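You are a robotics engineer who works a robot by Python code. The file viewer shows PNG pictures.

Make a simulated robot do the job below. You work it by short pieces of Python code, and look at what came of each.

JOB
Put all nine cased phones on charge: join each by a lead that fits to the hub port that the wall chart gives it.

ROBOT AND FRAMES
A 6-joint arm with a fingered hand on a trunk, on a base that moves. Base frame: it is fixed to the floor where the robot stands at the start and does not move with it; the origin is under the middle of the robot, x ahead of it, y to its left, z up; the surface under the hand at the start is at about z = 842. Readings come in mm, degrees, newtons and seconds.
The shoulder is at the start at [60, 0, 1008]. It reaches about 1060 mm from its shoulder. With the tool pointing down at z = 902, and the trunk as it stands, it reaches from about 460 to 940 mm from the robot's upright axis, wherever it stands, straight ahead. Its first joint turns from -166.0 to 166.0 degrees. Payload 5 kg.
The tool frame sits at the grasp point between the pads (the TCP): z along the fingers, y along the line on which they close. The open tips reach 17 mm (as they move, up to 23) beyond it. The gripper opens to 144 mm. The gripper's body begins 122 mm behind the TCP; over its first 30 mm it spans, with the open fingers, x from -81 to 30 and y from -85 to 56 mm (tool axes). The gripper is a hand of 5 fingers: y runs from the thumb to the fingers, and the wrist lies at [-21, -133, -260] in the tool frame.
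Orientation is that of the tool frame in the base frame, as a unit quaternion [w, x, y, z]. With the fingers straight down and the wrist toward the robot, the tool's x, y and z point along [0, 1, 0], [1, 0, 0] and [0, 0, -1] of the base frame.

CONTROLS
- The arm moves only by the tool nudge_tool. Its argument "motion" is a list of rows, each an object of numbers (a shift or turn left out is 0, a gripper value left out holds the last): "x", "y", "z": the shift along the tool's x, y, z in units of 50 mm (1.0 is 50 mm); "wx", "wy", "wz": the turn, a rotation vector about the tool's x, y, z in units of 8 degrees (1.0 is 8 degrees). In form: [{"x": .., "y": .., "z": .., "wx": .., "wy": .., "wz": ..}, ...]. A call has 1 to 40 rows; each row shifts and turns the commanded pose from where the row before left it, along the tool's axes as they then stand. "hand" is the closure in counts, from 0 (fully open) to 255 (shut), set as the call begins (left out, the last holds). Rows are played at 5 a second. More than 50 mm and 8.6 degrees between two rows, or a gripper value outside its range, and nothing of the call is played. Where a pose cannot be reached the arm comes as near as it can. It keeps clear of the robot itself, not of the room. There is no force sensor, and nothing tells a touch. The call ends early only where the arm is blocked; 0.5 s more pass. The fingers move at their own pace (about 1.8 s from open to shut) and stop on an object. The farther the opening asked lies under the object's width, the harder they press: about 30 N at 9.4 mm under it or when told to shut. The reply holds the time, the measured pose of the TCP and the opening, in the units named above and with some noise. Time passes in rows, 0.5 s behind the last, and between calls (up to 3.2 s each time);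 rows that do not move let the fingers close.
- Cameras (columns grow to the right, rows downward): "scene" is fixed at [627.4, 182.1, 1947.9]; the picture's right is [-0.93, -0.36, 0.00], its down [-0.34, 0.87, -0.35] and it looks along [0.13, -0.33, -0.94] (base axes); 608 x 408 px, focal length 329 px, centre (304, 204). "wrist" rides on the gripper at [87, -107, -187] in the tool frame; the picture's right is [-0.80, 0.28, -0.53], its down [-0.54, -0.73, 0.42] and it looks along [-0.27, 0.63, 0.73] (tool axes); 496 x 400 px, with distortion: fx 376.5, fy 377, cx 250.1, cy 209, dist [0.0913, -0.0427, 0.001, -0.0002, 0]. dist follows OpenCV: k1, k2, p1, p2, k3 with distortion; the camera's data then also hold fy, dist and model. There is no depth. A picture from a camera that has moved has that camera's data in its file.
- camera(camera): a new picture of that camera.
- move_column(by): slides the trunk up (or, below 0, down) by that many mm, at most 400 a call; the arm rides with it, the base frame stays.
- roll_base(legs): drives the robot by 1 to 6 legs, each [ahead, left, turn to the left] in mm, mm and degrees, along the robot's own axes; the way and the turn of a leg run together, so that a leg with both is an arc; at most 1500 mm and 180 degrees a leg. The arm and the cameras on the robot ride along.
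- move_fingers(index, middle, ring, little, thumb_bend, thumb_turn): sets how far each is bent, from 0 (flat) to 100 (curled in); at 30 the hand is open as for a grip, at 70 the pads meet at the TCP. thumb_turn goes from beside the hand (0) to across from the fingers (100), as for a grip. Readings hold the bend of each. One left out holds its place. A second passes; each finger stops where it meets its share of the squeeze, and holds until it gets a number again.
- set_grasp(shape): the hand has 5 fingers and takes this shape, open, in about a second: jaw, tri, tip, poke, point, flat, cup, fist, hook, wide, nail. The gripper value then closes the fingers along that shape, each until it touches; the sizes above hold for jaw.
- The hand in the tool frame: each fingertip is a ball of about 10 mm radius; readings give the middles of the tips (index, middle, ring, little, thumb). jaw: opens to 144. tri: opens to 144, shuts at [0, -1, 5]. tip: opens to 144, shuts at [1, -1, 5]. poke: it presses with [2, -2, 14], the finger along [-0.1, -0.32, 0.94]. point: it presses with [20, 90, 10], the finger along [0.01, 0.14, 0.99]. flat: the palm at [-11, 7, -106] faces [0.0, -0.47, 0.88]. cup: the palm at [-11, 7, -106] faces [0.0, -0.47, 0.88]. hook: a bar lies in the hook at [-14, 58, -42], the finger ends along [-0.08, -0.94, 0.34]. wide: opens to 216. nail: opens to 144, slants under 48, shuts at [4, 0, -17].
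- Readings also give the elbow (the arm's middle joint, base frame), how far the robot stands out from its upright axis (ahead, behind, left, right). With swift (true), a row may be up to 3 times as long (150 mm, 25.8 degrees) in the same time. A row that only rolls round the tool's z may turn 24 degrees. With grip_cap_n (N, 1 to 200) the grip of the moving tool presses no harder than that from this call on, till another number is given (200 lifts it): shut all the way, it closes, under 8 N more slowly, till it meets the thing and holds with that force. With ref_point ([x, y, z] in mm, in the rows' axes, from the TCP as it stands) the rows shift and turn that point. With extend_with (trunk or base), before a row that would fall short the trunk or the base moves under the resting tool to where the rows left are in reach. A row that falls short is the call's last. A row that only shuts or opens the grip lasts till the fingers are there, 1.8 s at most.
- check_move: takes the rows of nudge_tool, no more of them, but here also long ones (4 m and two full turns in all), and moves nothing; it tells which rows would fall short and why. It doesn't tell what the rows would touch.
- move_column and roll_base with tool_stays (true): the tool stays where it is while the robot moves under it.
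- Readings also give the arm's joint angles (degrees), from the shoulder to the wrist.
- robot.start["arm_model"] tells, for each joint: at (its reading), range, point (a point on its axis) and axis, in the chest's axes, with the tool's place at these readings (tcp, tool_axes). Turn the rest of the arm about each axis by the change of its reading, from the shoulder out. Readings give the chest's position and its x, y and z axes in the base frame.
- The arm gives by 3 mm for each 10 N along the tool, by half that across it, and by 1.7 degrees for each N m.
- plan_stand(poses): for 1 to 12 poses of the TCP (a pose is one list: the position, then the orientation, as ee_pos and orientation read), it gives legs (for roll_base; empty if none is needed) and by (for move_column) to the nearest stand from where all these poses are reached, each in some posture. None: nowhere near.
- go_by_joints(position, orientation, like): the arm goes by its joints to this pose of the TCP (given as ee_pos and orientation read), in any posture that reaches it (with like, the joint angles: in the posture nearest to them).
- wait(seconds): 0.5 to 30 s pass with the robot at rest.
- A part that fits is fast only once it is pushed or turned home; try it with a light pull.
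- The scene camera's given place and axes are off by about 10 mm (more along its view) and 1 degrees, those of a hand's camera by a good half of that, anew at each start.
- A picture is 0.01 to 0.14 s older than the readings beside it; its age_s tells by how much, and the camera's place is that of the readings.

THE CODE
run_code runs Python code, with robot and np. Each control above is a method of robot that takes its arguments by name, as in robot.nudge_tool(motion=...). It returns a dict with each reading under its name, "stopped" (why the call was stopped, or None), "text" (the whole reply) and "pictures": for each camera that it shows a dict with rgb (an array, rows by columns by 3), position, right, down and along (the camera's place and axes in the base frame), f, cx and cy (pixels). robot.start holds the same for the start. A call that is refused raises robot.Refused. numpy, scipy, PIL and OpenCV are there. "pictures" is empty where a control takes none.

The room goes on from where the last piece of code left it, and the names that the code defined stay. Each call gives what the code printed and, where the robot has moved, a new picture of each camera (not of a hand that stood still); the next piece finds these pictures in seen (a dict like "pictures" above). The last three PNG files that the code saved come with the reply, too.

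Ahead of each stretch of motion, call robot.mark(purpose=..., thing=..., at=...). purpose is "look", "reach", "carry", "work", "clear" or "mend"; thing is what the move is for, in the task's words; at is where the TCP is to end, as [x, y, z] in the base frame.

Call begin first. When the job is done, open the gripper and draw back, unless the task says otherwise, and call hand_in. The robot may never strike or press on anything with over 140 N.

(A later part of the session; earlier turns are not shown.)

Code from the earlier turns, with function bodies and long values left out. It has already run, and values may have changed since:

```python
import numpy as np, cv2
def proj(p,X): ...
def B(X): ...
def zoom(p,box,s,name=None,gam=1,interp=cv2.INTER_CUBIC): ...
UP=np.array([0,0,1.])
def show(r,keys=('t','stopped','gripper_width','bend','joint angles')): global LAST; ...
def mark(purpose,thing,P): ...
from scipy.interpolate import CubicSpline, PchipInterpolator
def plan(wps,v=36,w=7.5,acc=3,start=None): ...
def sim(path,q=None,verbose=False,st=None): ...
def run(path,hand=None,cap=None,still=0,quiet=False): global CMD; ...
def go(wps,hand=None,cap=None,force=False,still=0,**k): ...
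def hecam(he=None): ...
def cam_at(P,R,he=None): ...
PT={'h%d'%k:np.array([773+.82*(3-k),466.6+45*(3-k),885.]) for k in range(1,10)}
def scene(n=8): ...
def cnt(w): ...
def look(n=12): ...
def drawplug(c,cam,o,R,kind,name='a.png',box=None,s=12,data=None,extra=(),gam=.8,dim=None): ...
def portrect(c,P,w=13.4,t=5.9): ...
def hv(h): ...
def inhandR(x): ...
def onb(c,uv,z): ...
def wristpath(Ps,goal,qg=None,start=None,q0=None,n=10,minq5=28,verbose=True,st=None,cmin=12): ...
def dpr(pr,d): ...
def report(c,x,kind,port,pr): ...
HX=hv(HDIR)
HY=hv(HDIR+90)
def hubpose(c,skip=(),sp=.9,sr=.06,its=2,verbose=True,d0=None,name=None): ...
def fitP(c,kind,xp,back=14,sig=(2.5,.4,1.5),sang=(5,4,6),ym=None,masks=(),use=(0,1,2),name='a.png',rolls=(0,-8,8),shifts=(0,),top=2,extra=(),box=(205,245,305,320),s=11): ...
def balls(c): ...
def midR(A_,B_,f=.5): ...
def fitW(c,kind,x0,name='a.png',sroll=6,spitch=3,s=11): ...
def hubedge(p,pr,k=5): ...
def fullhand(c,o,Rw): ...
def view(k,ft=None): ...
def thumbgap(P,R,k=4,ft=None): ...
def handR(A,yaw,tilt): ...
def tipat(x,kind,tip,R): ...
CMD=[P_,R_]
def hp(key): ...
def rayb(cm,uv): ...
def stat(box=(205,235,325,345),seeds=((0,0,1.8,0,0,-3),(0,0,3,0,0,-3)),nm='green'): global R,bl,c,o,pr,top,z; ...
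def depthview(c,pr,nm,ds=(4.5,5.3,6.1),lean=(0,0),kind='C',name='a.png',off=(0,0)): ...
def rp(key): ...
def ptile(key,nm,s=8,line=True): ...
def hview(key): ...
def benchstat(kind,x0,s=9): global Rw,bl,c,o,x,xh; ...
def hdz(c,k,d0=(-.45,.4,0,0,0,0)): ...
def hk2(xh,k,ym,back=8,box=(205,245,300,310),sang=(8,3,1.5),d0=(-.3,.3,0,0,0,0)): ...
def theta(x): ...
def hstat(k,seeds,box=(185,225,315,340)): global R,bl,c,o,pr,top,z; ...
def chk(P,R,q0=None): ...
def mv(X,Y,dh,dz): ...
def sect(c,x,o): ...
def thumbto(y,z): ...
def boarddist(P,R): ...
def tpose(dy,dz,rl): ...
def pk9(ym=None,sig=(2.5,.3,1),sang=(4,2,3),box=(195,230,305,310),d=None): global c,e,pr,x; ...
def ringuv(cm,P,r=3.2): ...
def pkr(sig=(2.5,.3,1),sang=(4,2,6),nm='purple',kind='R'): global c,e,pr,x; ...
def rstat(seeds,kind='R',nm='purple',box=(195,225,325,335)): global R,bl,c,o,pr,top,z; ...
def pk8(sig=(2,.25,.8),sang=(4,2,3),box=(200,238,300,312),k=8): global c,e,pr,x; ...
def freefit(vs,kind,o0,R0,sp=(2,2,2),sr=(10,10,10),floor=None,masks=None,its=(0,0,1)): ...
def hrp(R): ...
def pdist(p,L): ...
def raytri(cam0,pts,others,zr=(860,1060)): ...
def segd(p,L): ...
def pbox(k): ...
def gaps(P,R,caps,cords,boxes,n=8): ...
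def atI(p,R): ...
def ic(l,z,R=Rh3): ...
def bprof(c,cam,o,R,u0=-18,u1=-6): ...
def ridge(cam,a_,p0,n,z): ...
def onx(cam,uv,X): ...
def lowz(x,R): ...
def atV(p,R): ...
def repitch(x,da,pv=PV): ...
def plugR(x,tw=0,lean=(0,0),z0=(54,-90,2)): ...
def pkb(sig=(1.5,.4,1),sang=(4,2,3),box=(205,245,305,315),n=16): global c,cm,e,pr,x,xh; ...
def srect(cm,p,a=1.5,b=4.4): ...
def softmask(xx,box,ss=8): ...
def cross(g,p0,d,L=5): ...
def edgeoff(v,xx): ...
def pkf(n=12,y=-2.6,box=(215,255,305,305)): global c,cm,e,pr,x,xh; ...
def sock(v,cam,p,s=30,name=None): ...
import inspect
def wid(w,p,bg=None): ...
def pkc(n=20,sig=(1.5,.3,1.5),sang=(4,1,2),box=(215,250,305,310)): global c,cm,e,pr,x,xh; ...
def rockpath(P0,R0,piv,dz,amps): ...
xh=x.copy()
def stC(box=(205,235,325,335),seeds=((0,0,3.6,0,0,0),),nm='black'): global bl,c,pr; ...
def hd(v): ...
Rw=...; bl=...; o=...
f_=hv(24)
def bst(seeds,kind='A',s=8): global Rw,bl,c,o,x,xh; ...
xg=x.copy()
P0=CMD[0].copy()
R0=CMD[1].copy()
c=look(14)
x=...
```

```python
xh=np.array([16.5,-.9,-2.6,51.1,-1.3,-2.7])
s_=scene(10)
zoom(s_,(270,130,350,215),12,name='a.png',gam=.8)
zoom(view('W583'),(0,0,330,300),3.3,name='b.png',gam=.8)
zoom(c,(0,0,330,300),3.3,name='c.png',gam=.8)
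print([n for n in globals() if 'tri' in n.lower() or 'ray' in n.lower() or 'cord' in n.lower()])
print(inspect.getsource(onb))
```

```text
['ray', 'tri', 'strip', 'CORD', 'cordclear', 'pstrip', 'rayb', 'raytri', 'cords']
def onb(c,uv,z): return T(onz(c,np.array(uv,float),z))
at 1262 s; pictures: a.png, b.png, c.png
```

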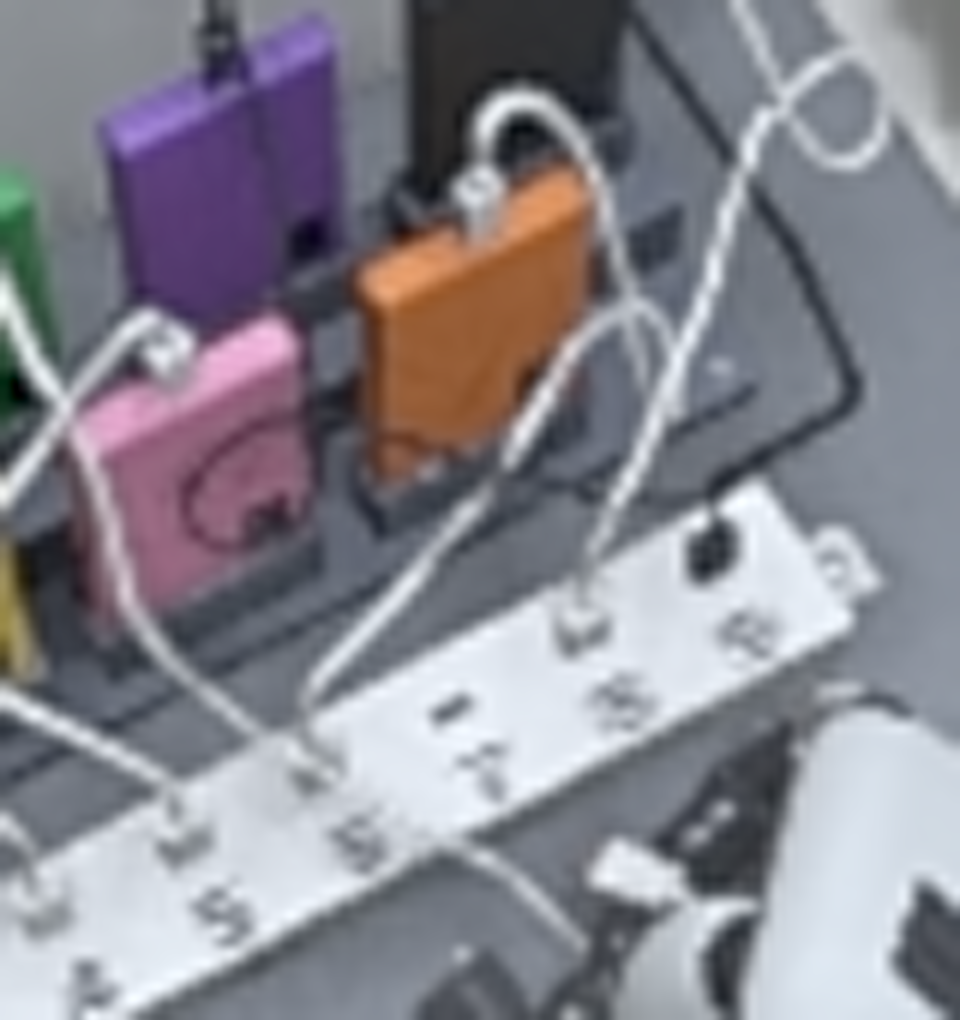

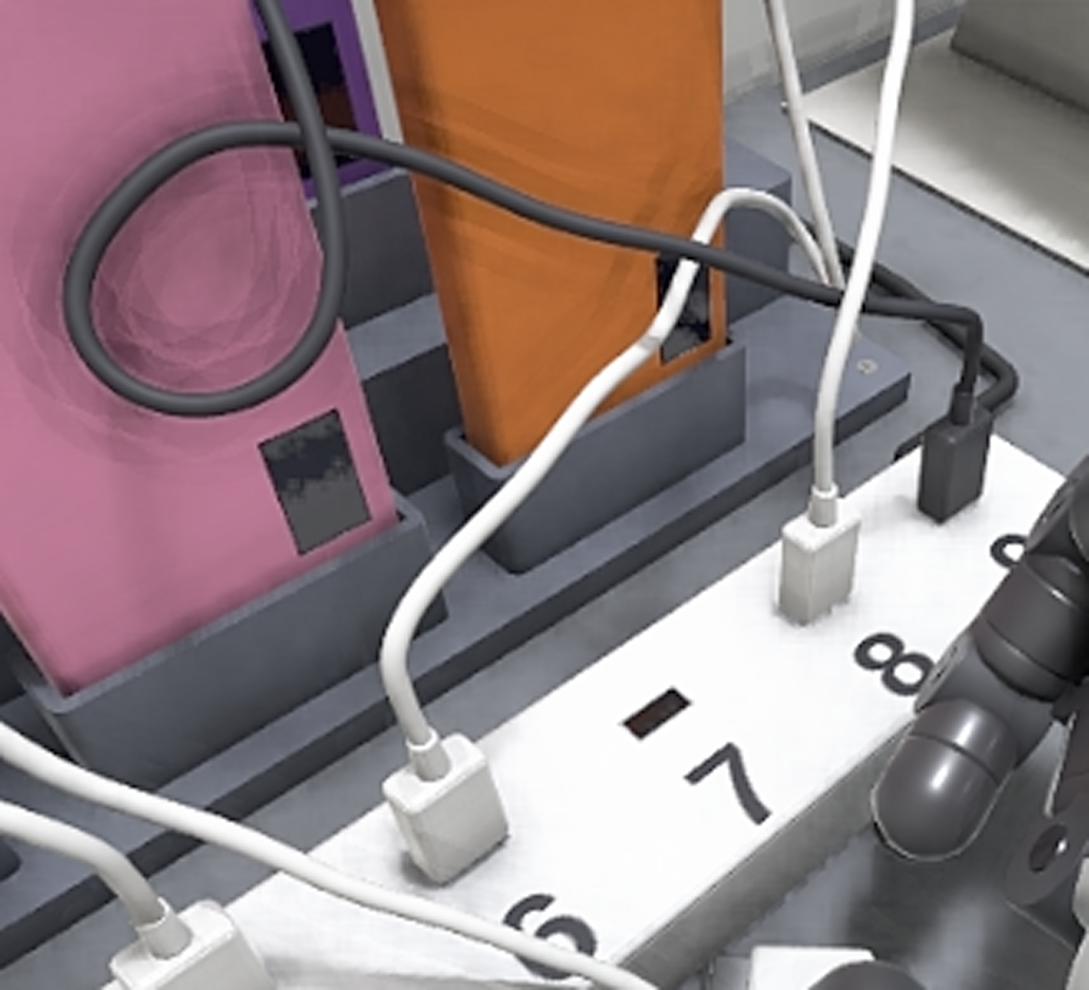

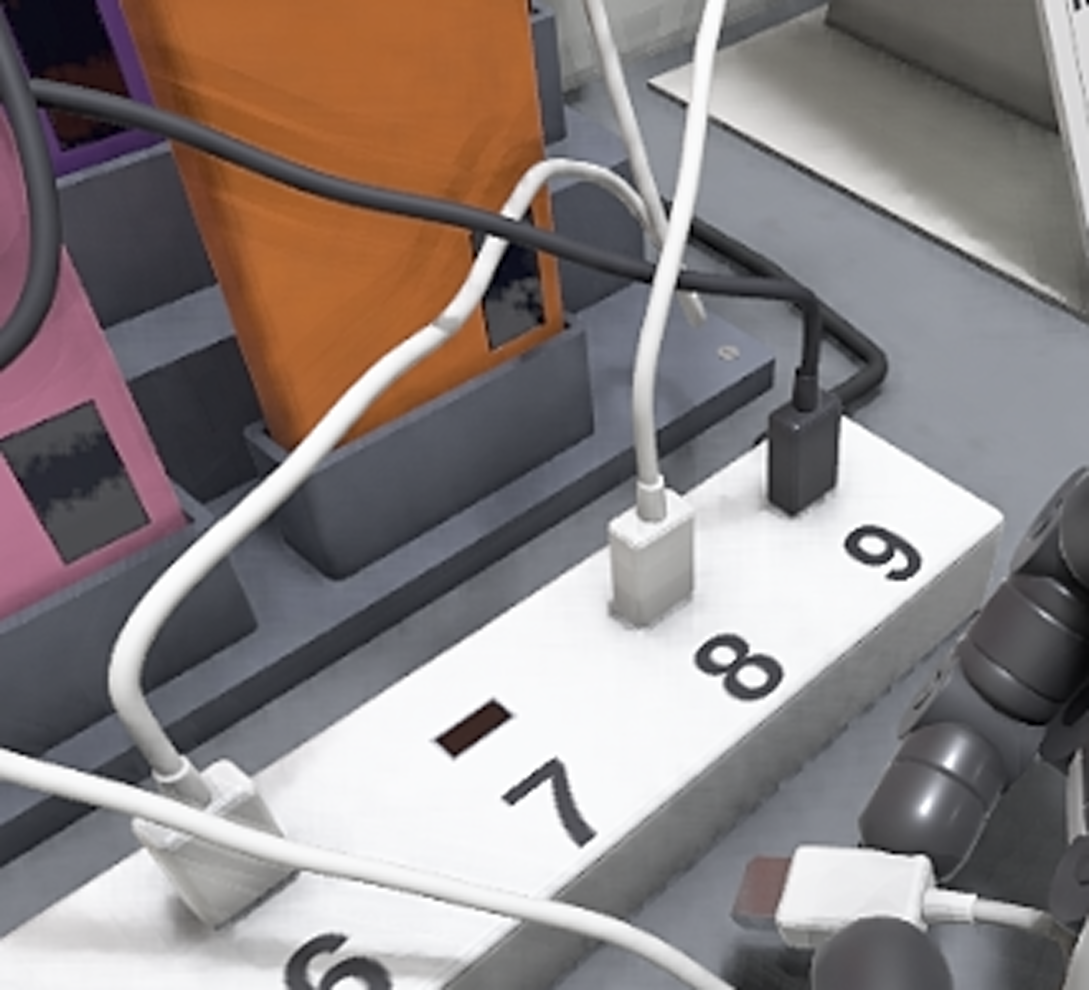

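```python
def rayB(cam,uv):
    a=onb(cam,uv,800); b=onb(cam,uv,900); return a,(b-a)/np.linalg.norm(b-a)
def tripoly(c1,p1,c2,p2):
    out=[]; p2=np.array(p2,float); f=PchipInterpolator(np.arange(len(p2)),p2); R2=[rayB(c2,u) for u in f(np.linspace(0,len(p2)-1,200))]
    for u in p1:
        a,d=rayB(c1,u); best=None
        for b,e_ in R2:
            s=np.linalg.lstsq(np.c_[d,-e_],b-a,rcond=None)[0]; p=a+d*s[0]; dist=np.linalg.norm(p-b-e_*s[1])
            if best is None or dist<best[0]: best=(dist,p)
        out.append(best[1]); print(best[1].round(0),round(best[0],1),end='; ')
    print(); return np.array(out)
sp=lambda L:np.array(L)/12+[270,130]
O=tripoly(c,np.array([(170,770),(125,680),(165,595),(270,490),(380,380),(445,320),(510,215),(560,168)])/3.3,s_,sp([(312,745),(308,700),(345,655),(420,575),(490,490),(520,440),(580,345),(635,305),(675,350)]))
K=tripoly(c,np.array([(650,485),(645,370),(670,260),(700,100),(715,5)])/3.3,s_,sp([(583,590),(595,555),(630,480),(680,370),(720,250),(765,115)]))
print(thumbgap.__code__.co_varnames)
ft=np.array(LAST['fingertips']); print(ft.round(1))
```

```text
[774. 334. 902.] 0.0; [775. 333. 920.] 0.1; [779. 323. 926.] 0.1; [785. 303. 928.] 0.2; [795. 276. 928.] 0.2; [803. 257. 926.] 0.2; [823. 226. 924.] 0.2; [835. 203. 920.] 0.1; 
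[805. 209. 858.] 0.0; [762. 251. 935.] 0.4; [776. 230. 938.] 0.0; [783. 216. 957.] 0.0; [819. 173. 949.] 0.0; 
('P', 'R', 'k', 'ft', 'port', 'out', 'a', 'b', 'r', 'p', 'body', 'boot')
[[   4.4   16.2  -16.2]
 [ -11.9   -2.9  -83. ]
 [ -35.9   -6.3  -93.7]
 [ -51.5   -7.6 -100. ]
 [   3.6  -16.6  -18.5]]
at 1262 s; pictures: none, as the robot has not moved
```

```python
K=np.array([PT['h8']+[0,0,31],(770,241,920),(776,230,938),(783,216,957)])
port=PT['h7'].copy()
caps=[(ft[4],ft[4]+[-1.8,-31,-10.2],11),(ft[4]+[-1.8,-31,-10.2],np.array([0,-58,-65.]),14),(ft[0],ft[0]+[2.2,16.5,-13.5],9.6),(ft[0]+[2.2,16.5,-13.5],ft[0]+[5.2,36.5,-40.5],11)]
for tw in (0,-8,-14):
  for lean in ((0,0),(10,0)):
    R,z_=plugR(xh,tw=tw,lean=lean,z0=(50,0,0))
    for z in (0,-4):
        P=tipat(xh,'A',port+[0,0,z],R); print(tw,lean,z,z_,gaps(P,R,caps,{'O':O,'K':K},{'p6':pbox(6),'p8':pbox(8)},4))
print(chk(P,R))
```

```text
0 (0, 0) 0 [51.1 -2.7  1.3] [(-8.4, 1, 'K'), (-5.9, 0, 'K'), (0.3, 0, 'p8'), (0.7, 1, 'p8')]
0 (0, 0) -4 [51.1 -2.7  1.3] [(-8.5, 1, 'K'), (-6.2, 0, 'K'), (-3.5, 0, 'p8'), (-3.2, 1, 'p8')]
0 (10, 0) 0 [41.1 -2.4  1.9] [(-2.0, 1, 'K'), (-0.0, 0, 'K'), (0.6, 0, 'p8'), (1.6, 1, 'p8')]
0 (10, 0) -4 [41.1 -2.4  1.9] [(-2.3, 0, 'p8'), (-2.2, 1, 'K'), (-1.3, 1, 'p8'), (-0.3, 0, 'K')]
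-8 (0, 0) 0 [ 51.1 -10.7   1.3] [(-2.0, 1, 'K'), (-0.8, 3, 'O'), (0.1, 0, 'K'), (1.6, 0, 'p8')]
-8 (0, 0) -4 [ 51.1 -10.7   1.3] [(-2.2, 1, 'K'), (-1.6, 0, 'p8'), (-1.0, 3, 'O'), (-0.6, 3, 'p6')]
-8 (10, 0) 0 [ 41.2 -10.4   3.3] [(3.2, 0, 'p8'), (3.4, 3, 'p6'), (4.1, 2, 'p6'), (4.3, 1, 'K')]
-8 (10, 0) -4 [ 41.2 -10.4   3.3] [(-0.1, 3, 'p6'), (0.9, 2, 'p6'), (1.3, 0, 'p8'), (3.5, 1, 'p8')]
-14 (0, 0) 0 [ 51.1 -16.7   1.3] [(-4.6, 3, 'O'), (0.3, 2, 'O'), (2.8, 1, 'K'), (3.3, 3, 'p6')]
-14 (0, 0) -4 [ 51.1 -16.7   1.3] [(-4.8, 3, 'O'), (-0.6, 3, 'p6'), (0.4, 2, 'O'), (0.6, 2, 'p6')]
-14 (10, 0) 0 [ 41.5 -16.4   4.4] [(1.4, 3, 'O'), (3.0, 3, 'p6'), (3.3, 2, 'O'), (4.0, 2, 'p6')]
-14 (10, 0) -4 [ 41.5 -16.4   4.4] [(-0.8, 3, 'p6'), (0.5, 2, 'p6'), (1.1, 3, 'O'), (3.2, 2, 'O')]
(38, [59.0, 40.0, 0.0, 109.0, -56.0, -52.0, -11.0], [(30, ('knuckle', 'hub')), (43, ('curl2', 'front')), (49, ('curl', 'front'))])
at 1262 s; pictures: none, as the robot has not moved
```

```python
Rg=handR(43,-10,2); Pg=tipat(xh,'A',port+[-16,0,26],Rg); print(Pg)
W=wristpath([(695,278,915),(712,288,958),(738,289,958)],(Pg,Rg),n=12)
path=plan(W,v=22,w=6.5); ok,q=sim(path)
print(min(gaps(p,r,caps,{'O':O,'K':K},{'p6':pbox(6),'p8':pbox(8)},1)[0] for p,r in path))
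for p,r in path[::3]: print(p.round(0),hd(r@inhandR(xh)[:,0]),hd(r[:,1]))
mark('carry','hub plug of the green phone\'s lead to port 7',Pg)
r=run(path,still=1)
c=look(14); zoom(c,(0,0,496,400),2,name='b.png',gam=.8); s_=scene(8); zoom(s_,(240,130,370,240),8,name='c.png',gam=.8)
```

```text
[765.5  286.64 915.98]
  wristpath turn 152 (direct 152) clear 48 (0, 0) [[-146, 116, 7], [-123, 106, 18], [-98, 90, 26], [-71, 71, 27], [-45, 55, 20], [-22, 46, 9]]
  sim: rows 26 err 0.0 jump 6 margin 15 q5 31..54 clear 34 ('knuckle', 'hub') q [ 60.  35.   0. 108. -71. -54.  -1.]
(17.5, 2, 'O')
[693. 271. 861.] (25, -22) (-65, 1)
[693. 274. 888.] (35, -27) (-50, 9)
[695. 278. 914.] (45, -34) (-33, 17)
[701. 284. 942.] (52, -41) (-14, 24)
[712. 288. 958.] (58, -50) (5, 27)
[725. 289. 958.] (62, -60) (26, 25)
[738. 289. 958.] (60, -70) (45, 20)
[752. 288. 944.] (45, -78) (62, 11)
[764. 287. 920.] (0, -82) (77, 3)
TCP [764.8 285.9 916.9] t=1267.3 stopped=None gripper_width=10.9 bend=[74.0, 100.0, 100.0, 100.0, 53.0, 100.0] joint angles=[60.5, 35.1, 0.0, 109.0, -70.3, -54.1, -1.5]
   meas-cmd [-0.7 -0.7  0.9] [ 0.24 -0.18  0.04]
W591 pose-cmd [-1.  -0.9  1.9] [ 0.27 -0.19  0.08] fk-cmd [-0.9 -1.1  2.4]
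at 1267 s; pictures: scene, wrist, b.png, c.png
```

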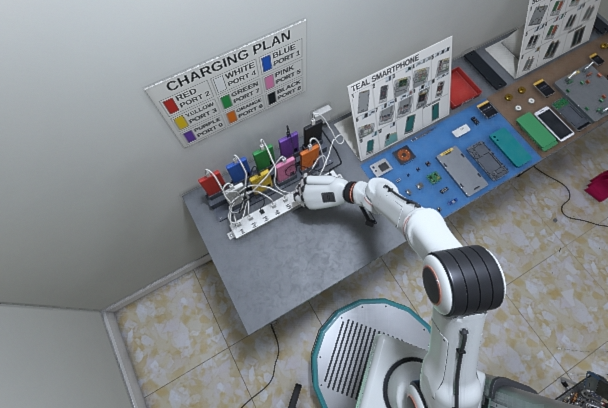

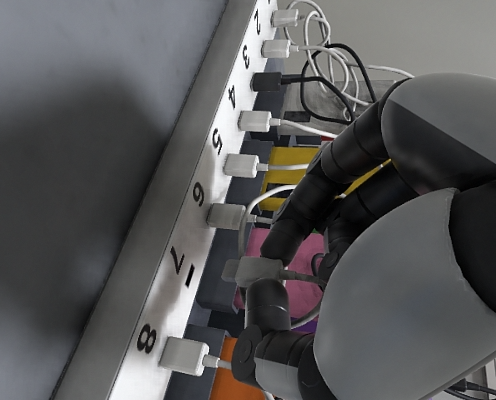

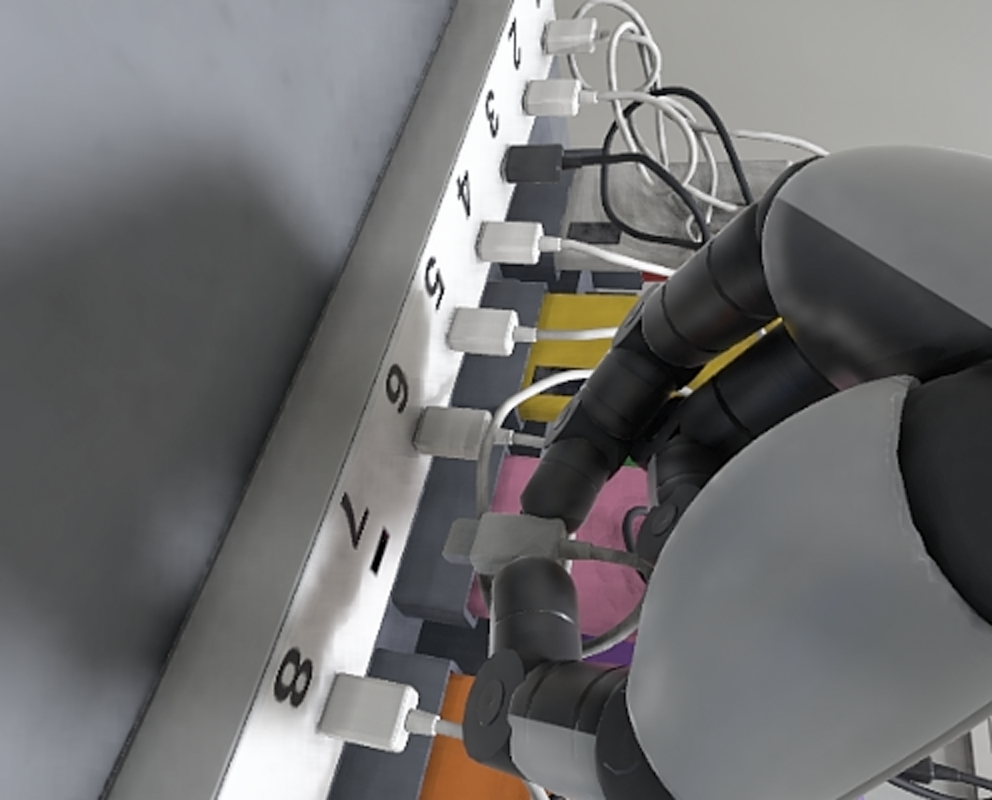

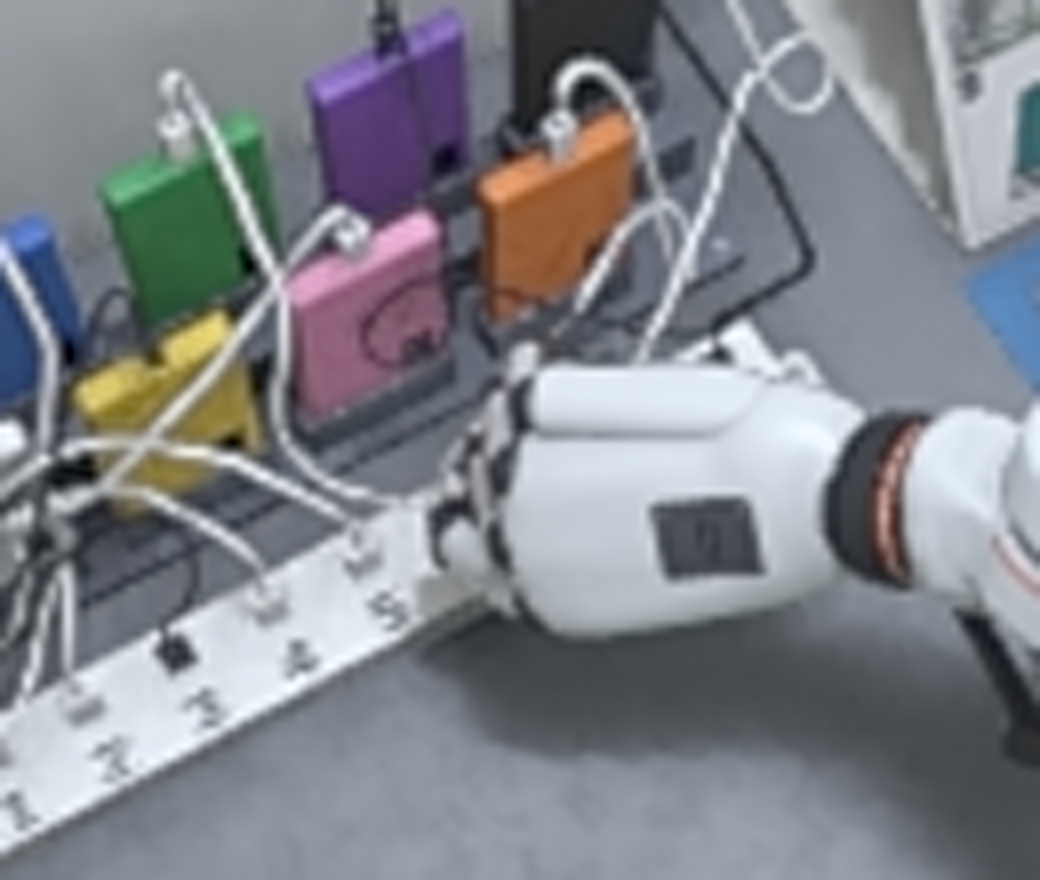

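```python
c=look(24); d=hdz(c,7,(0,0,0,0,0,0)); pr=dpr(c['pr'],d); cm=cam_at(*pr); print(d.round(2))
x=fitP(c,'A',xh,back=18,sig=(1.5,.4,1.2),sang=(6,3,6),rolls=(0,-8,8),name='a.png',box=(205,240,315,320),s=10,top=3)
e=report(c,x,'A',port,pr); print([(inhandR(x).T@(b-x[:3])).round(1).tolist() for b in balls(c)])
zoom(c,(170,170,340,350),6,name='b.png',gam=.6)
```

```text
W592 pose-cmd [-1.  -0.9  1.9] [ 0.27 -0.19  0.08] fk-cmd [-0.9 -1.1  2.4]
[ 0.   0.  -0.1  0.   0.   0. ]
   fit 52.4 [16.7 -0.9 -2.7 49.4 -1.5 -2.9] tip [22.7 -1.2  4.3]
   fit 52.1 [16.7 -0.9 -2.7 49.5 -1.6 -3. ] tip [22.7 -1.2  4.3]
   fit 52.1 [16.7 -0.9 -2.7 49.6 -1.5 -3. ] tip [22.6 -1.2  4.3]
tip-port [-17.4   -0.77  27.67] lean [ 6.6 -0.5] twist -7.2 pose-cmd [-1.  -0.9  1.8]
[[-18.0, 14.4, 1.6], [-20.2, -15.4, -1.0]]
at 1267 s; pictures: a.png, b.png
```

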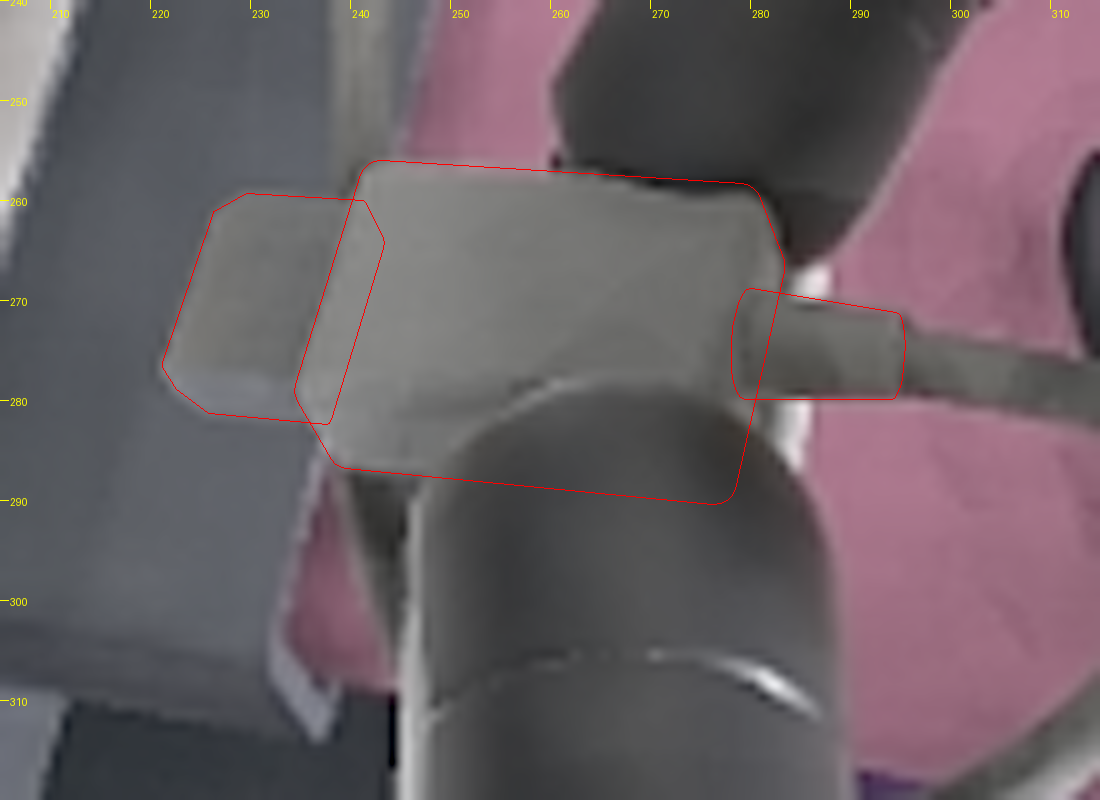

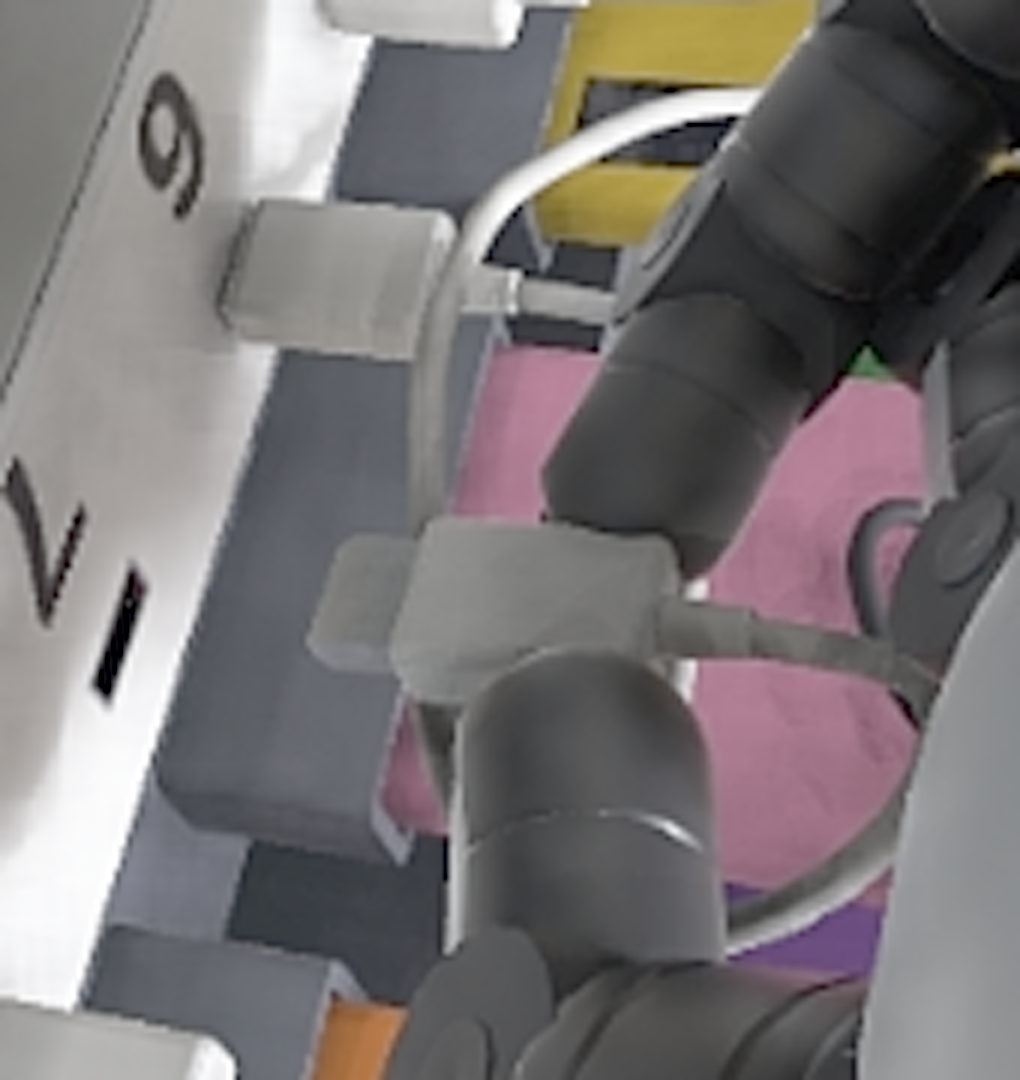

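```python
xh=x.copy()
Rg,z_=plugR(xh,tw=-3.5,lean=(5,0),z0=(45,-6,0)); print(z_)
lag=np.array([-1,-.9,1.8])
wp=[(tipat(xh,'A',port+[-7,0,23],Rg)-lag,Rg),(tipat(xh,'A',port+[-1,0,15],Rg)-lag,Rg),(tipat(xh,'A',port+[0,0,5],Rg)-lag,Rg)]
mark('carry','hub plug of the green phone\'s lead to port 7',wp[-1][0])
r=go(wp,v=7,w=3,still=1)
def p7(n=20,box=(195,235,305,315),sig=(1.2,.3,1),sang=(4,2,4)):
    global c,x,pr,e,cm
    c=look(n); d=hdz(c,7,(0,0,0,0,0,0)); pr=dpr(c['pr'],d); cm=cam_at(*pr)
    m=[proj(cm,B(np.array([port+HX*a*5+HY*b*9+UP*z for a in(-1,1) for b in(-1,1) for z in(-12,.4)])))]
    x=fitP(c,'A',xh,back=18,sig=sig,sang=sang,rolls=(0,),masks=m,name='a.png',extra=[portrect(cm,port)],box=box,s=9)
    print('dz',d[2].round(2)); e=report(c,x,'A',port,pr); print([(inhandR(x).T@(b-x[:3])).round(1).tolist() for b in balls(c)],LAST['gripper_width'])
    zoom(c,(170,170,340,370),5,name='b.png',gam=.6)
p7()
```

```text
[44.5 -6.3  2.2]
  sim: rows 7 err 0.0 jump 3 margin 39 q5 54..56 clear 37 ('knuckle', 'hub') q [ 60.  41.   0. 101. -76. -56.   3.]
TCP [782.6 287.7 897. ] t=1269.0 stopped=None gripper_width=10.9 bend=[74.0, 100.0, 100.0, 100.0, 53.0, 100.0] joint angles=[60.5, 40.6, 0.0, 101.9, -75.6, -56.3, 3.3]
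   meas-cmd [-0.9 -0.5  4. ] [ 0.1  -0.04  0.02]
W593 pose-cmd [-0.5 -1.5  4.1] [ 0.15 -0.04  0.02] fk-cmd [ 0.1 -1.6  5.1]
   fit 54.7 [16.3 -0.8 -2.3 49.3 -0.9 -4.9] tip [22.3 -0.9  4.7]
dz -0.56
tip-port [ 1.04 -0.39  6.72] lean [5.  0.8] twist -1.5 pose-cmd [-0.5 -1.5  3.5]
[[-18.2, 15.3, 2.0], [-19.6, -14.6, -1.6]] 10.9
at 1269 s; pictures: scene, wrist, a.png, b.png
```

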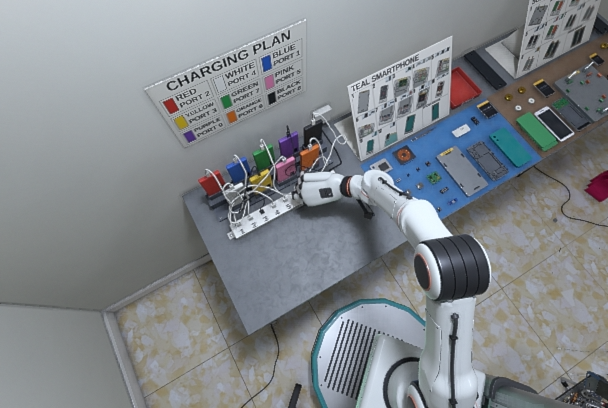

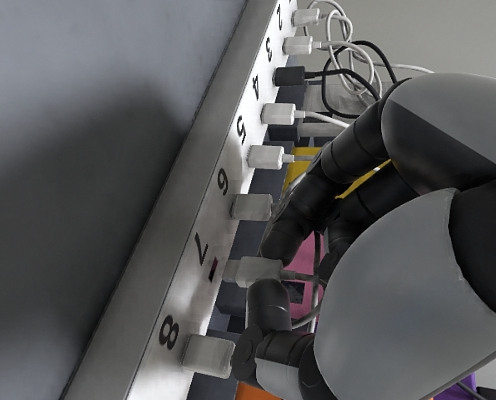

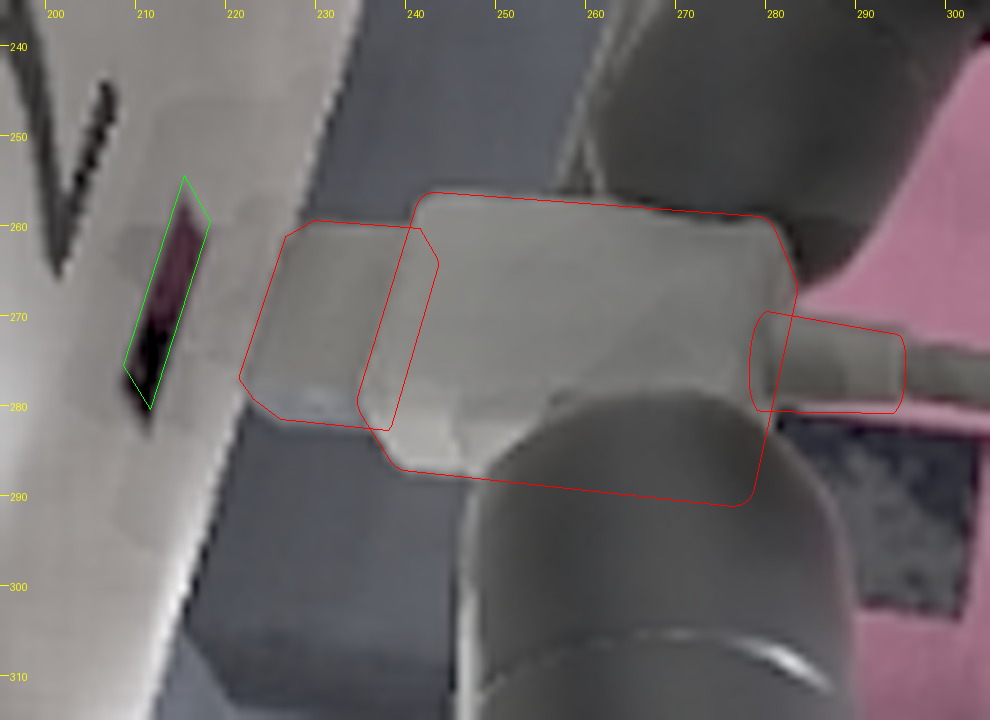

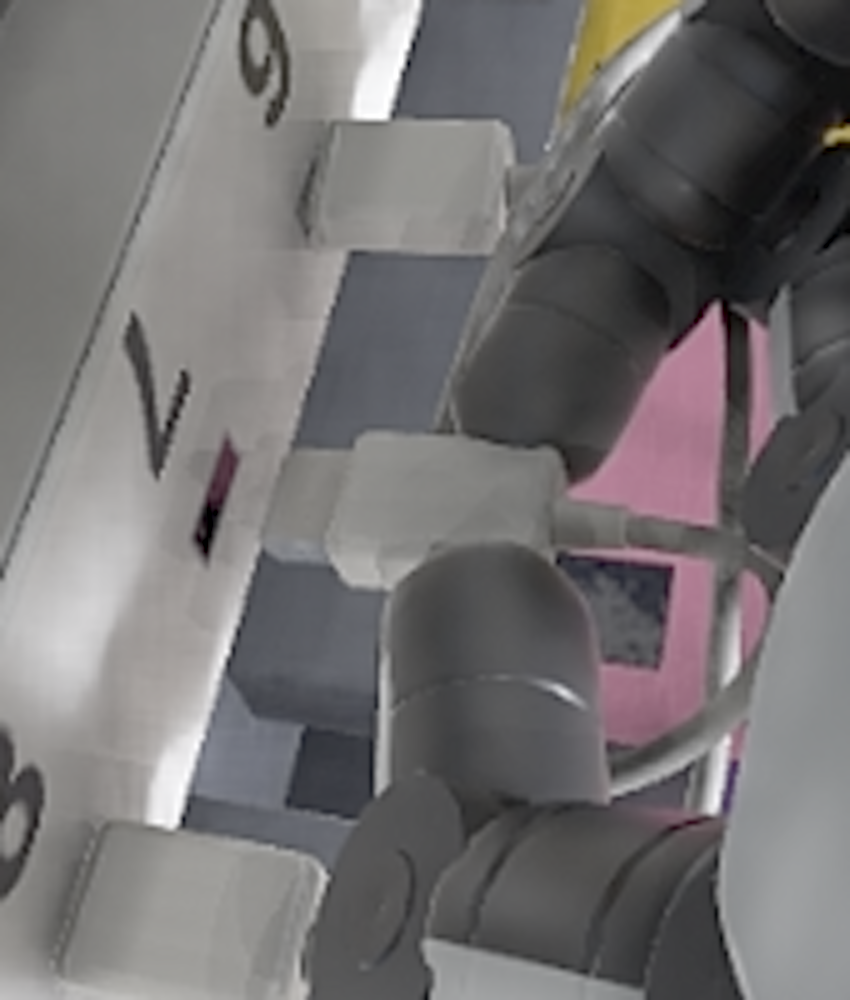

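```python
SK7=['p%d'%j for j in range(1,10) if j!=7]
pr=hubpose(c,skip=SK7,d0=(.5,1,-.5,0,0,0),its=3); cm=cam_at(*pr)
e=report(c,x,'A',port,pr); print('edge dz',np.median(hubedge(c,pr,7)[0]).round(2))
drawplug(c,hecam(),x[:3],inhandR(x),'A','a.png',box=(195,245,255,295),s=18,gam=.7,extra=[portrect(cm,port)])
v=view('W592'); hubpose(v,skip=SK7,d0=(.5,1,-.1,0,0,0),its=3)
```

```text
hub pose [-1.1   0.93 -0.24  0.03  0.    0.02] +- [0.2  0.12 0.11] [('d3', np.float64(0.95), [-0.1, 0.0]), ('d4', np.float64(0.95), [-0.0, -0.1]), ('d5', np.float64(0.96), [0.0, 0.1]), ('d6', np.float64(0.96), [0.1, -0.2]), ('d7', np.float64(0.96), [0.1, 0.1]), ('d8', np.float64(0.96), [-0.1, 0.0])]
tip-port [-0.05  0.54  7.05] lean [5.  0.8] twist -1.5 pose-cmd [-1.6 -0.6  3.8]
edge dz -0.15
  hub pose [-0.68  0.7   0.16  0.07  0.01 -0.01] +- [0.21 0.1  0.11] [('d2', np.float64(0.92), [-0.0, -0.3]), ('d3', np.float64(0.95), [-0.0, 0.0]), ('d4', np.float64(0.96), [-0.1, 0.0]), ('d5', np.float64(0.97), [0.0, 0.0]), ('d6', np.float64(0.97), [0.1, -0.2]), ('d7', np.float64(0.96), [0.1, 0.0]), ('p7', np.float64(0.99), [0.1, -0.1]), ('d8', np.float64(0.96), [-0.1, 0.1])]
at 1269 s; pictures: a.png
```

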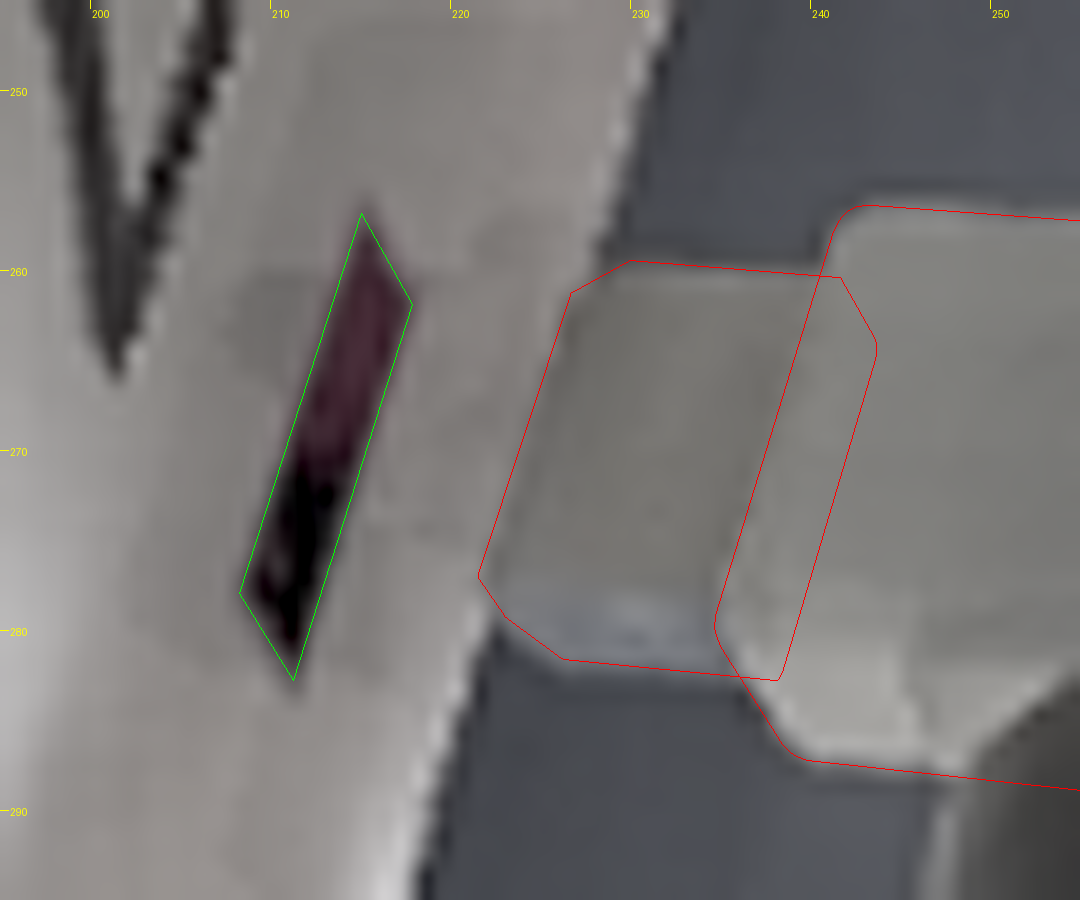

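```python
xh=x.copy()
def p7(n=20,box=(200,235,310,315),sig=(1.2,.3,1),sang=(4,2,4)):
    global c,x,pr,e,cm
    c=look(n); pr=hubpose(c,skip=SK7+['p7'],d0=(-.8,.8,0,0,0,0),its=2,verbose=False); cm=cam_at(*pr)
    m=[proj(cm,B(np.array([port+HX*a*5+HY*b*9+UP*z for a in(-1,1) for b in(-1,1) for z in(-12,.4)])))]
    x=fitP(c,'A',xh,back=18,sig=sig,sang=sang,rolls=(0,),masks=m,name='a.png',extra=[portrect(cm,port)],box=box,s=9)
    e=report(c,x,'A',port,pr); print([(inhandR(x).T@(b-x[:3])).round(1).tolist() for b in balls(c)],LAST['gripper_width'])
    zoom(c,(170,170,340,385),4.6,name='b.png',gam=.6)
mark('work','hub plug of the green phone\'s lead into port 7',CMD[0]+[0,0,-10])
r=go([(CMD[0]+[0,-.5,-9.5],CMD[1])],v=3,still=1)
p7()
```

```text
sim: rows 6 err 0.0 jump 1 margin 46 q5 56..56 clear 28 ('knuckle', 'hub') q [ 60.  42.   0. 101. -75. -56.   2.]
TCP [782.1 285.6 890.3] t=1270.6 stopped=None gripper_width=11.0 bend=[74.0, 100.0, 100.0, 100.0, 53.0, 100.0] joint angles=[60.7, 41.6, 0.0, 101.6, -74.9, -56.7, 2.7]
   meas-cmd [-1.4 -2.1  6.8] [ 0.47 -0.05  0.06]
W594 pose-cmd [-1.9 -2.5  6.4] [ 0.47 -0.07 -0.01] fk-cmd [-0.1 -2.   7.3]
   fit 47.4 [15.9 -0.5 -1.9 51.3 -0.1 -4.6] tip [21.6 -0.5  5.3]
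tip-port [ 0.44 -0.27  0.74] lean [7.1 1.7] twist -1.8 pose-cmd [-2.1 -1.3  6.9]
[[-18.3, 15.5, 2.3], [-20.0, -14.9, -1.3]] 11.0
at 1271 s; pictures: scene, wrist, a.png, b.png
```

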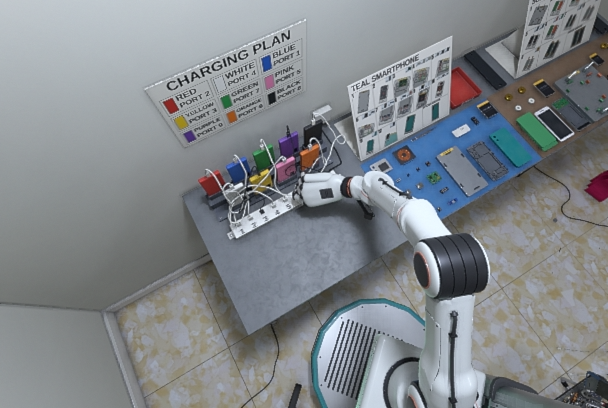

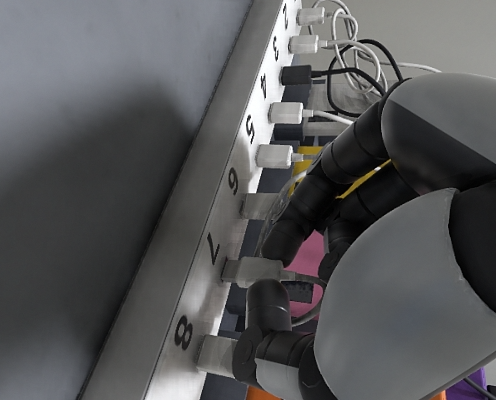

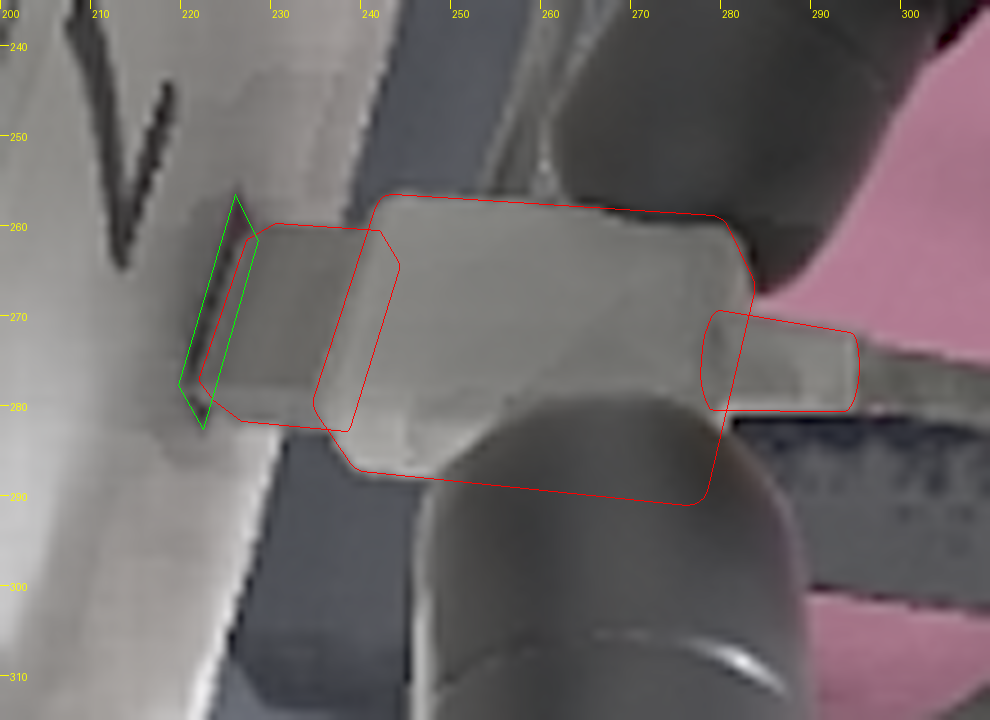

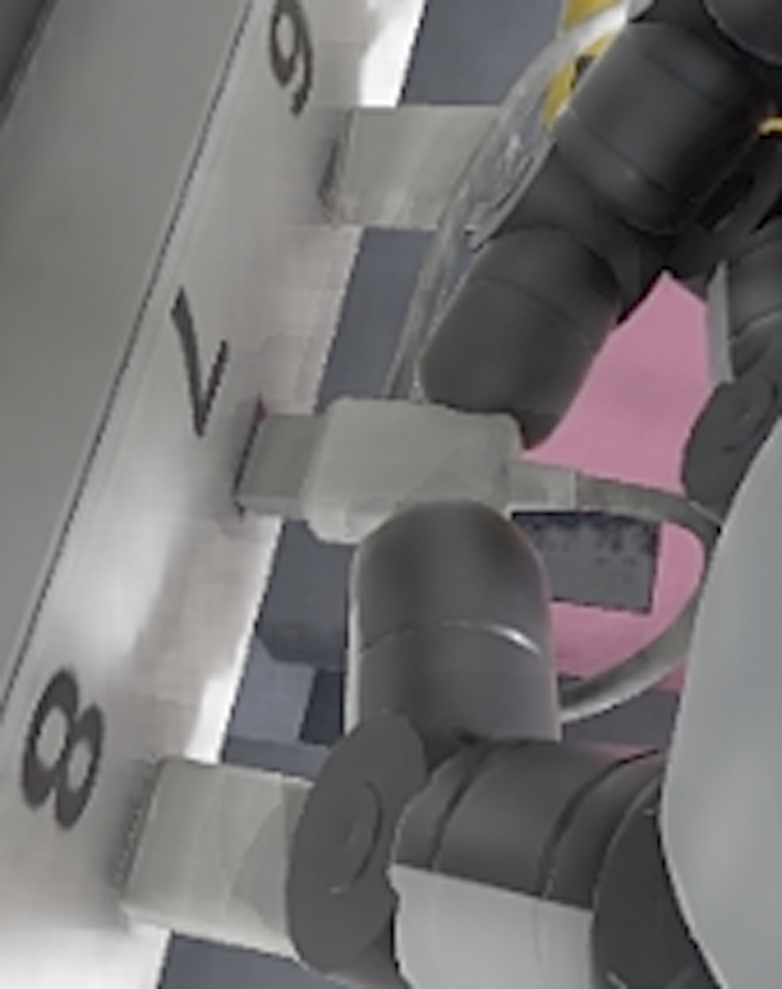

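```python
xh=x.copy(); R0=CMD[1].copy(); tipc=CMD[0]+R0@(xh[:3]+inhandR(xh)[:,0]*9.2)
R1=handR(39,-4,3.5)
wp=[]
for f in (.35,.7,1):
    R=midR(R0,R1,f); wp.append((tipat(xh,'A',tipc+np.array([-.8,-.3,0])*f,R),R))
r=run(wp,still=2)
p7()
```

```text
TCP [779.2 285.4 889.9] t=1271.7 stopped=None gripper_width=11.0 bend=[74.0, 100.0, 100.0, 100.0, 53.0, 100.0] joint angles=[62.2, 42.9, 0.0, 103.3, -68.4, -62.2, -5.5]
   meas-cmd [-1.6 -2.1  5.4] [ 0.34 -0.02 -0.13]
W595 pose-cmd [-0.8 -2.4  5.8] [ 0.32 -0.01 -0.11] fk-cmd [-0.3 -1.6  6. ]
   fit 45.2 [15.7 -0.4 -2.  52.7 -0.1 -4.2] tip [21.3 -0.5  5.3]
tip-port [ 0.49 -0.77  0.08] lean [13.8  2.4] twist -0.0 pose-cmd [-1.5 -1.5  6. ]
[[-17.7, 14.2, 1.9], [-20.3, -14.5, -0.2]] 11.0
at 1272 s; pictures: scene, wrist, a.png, b.png
```

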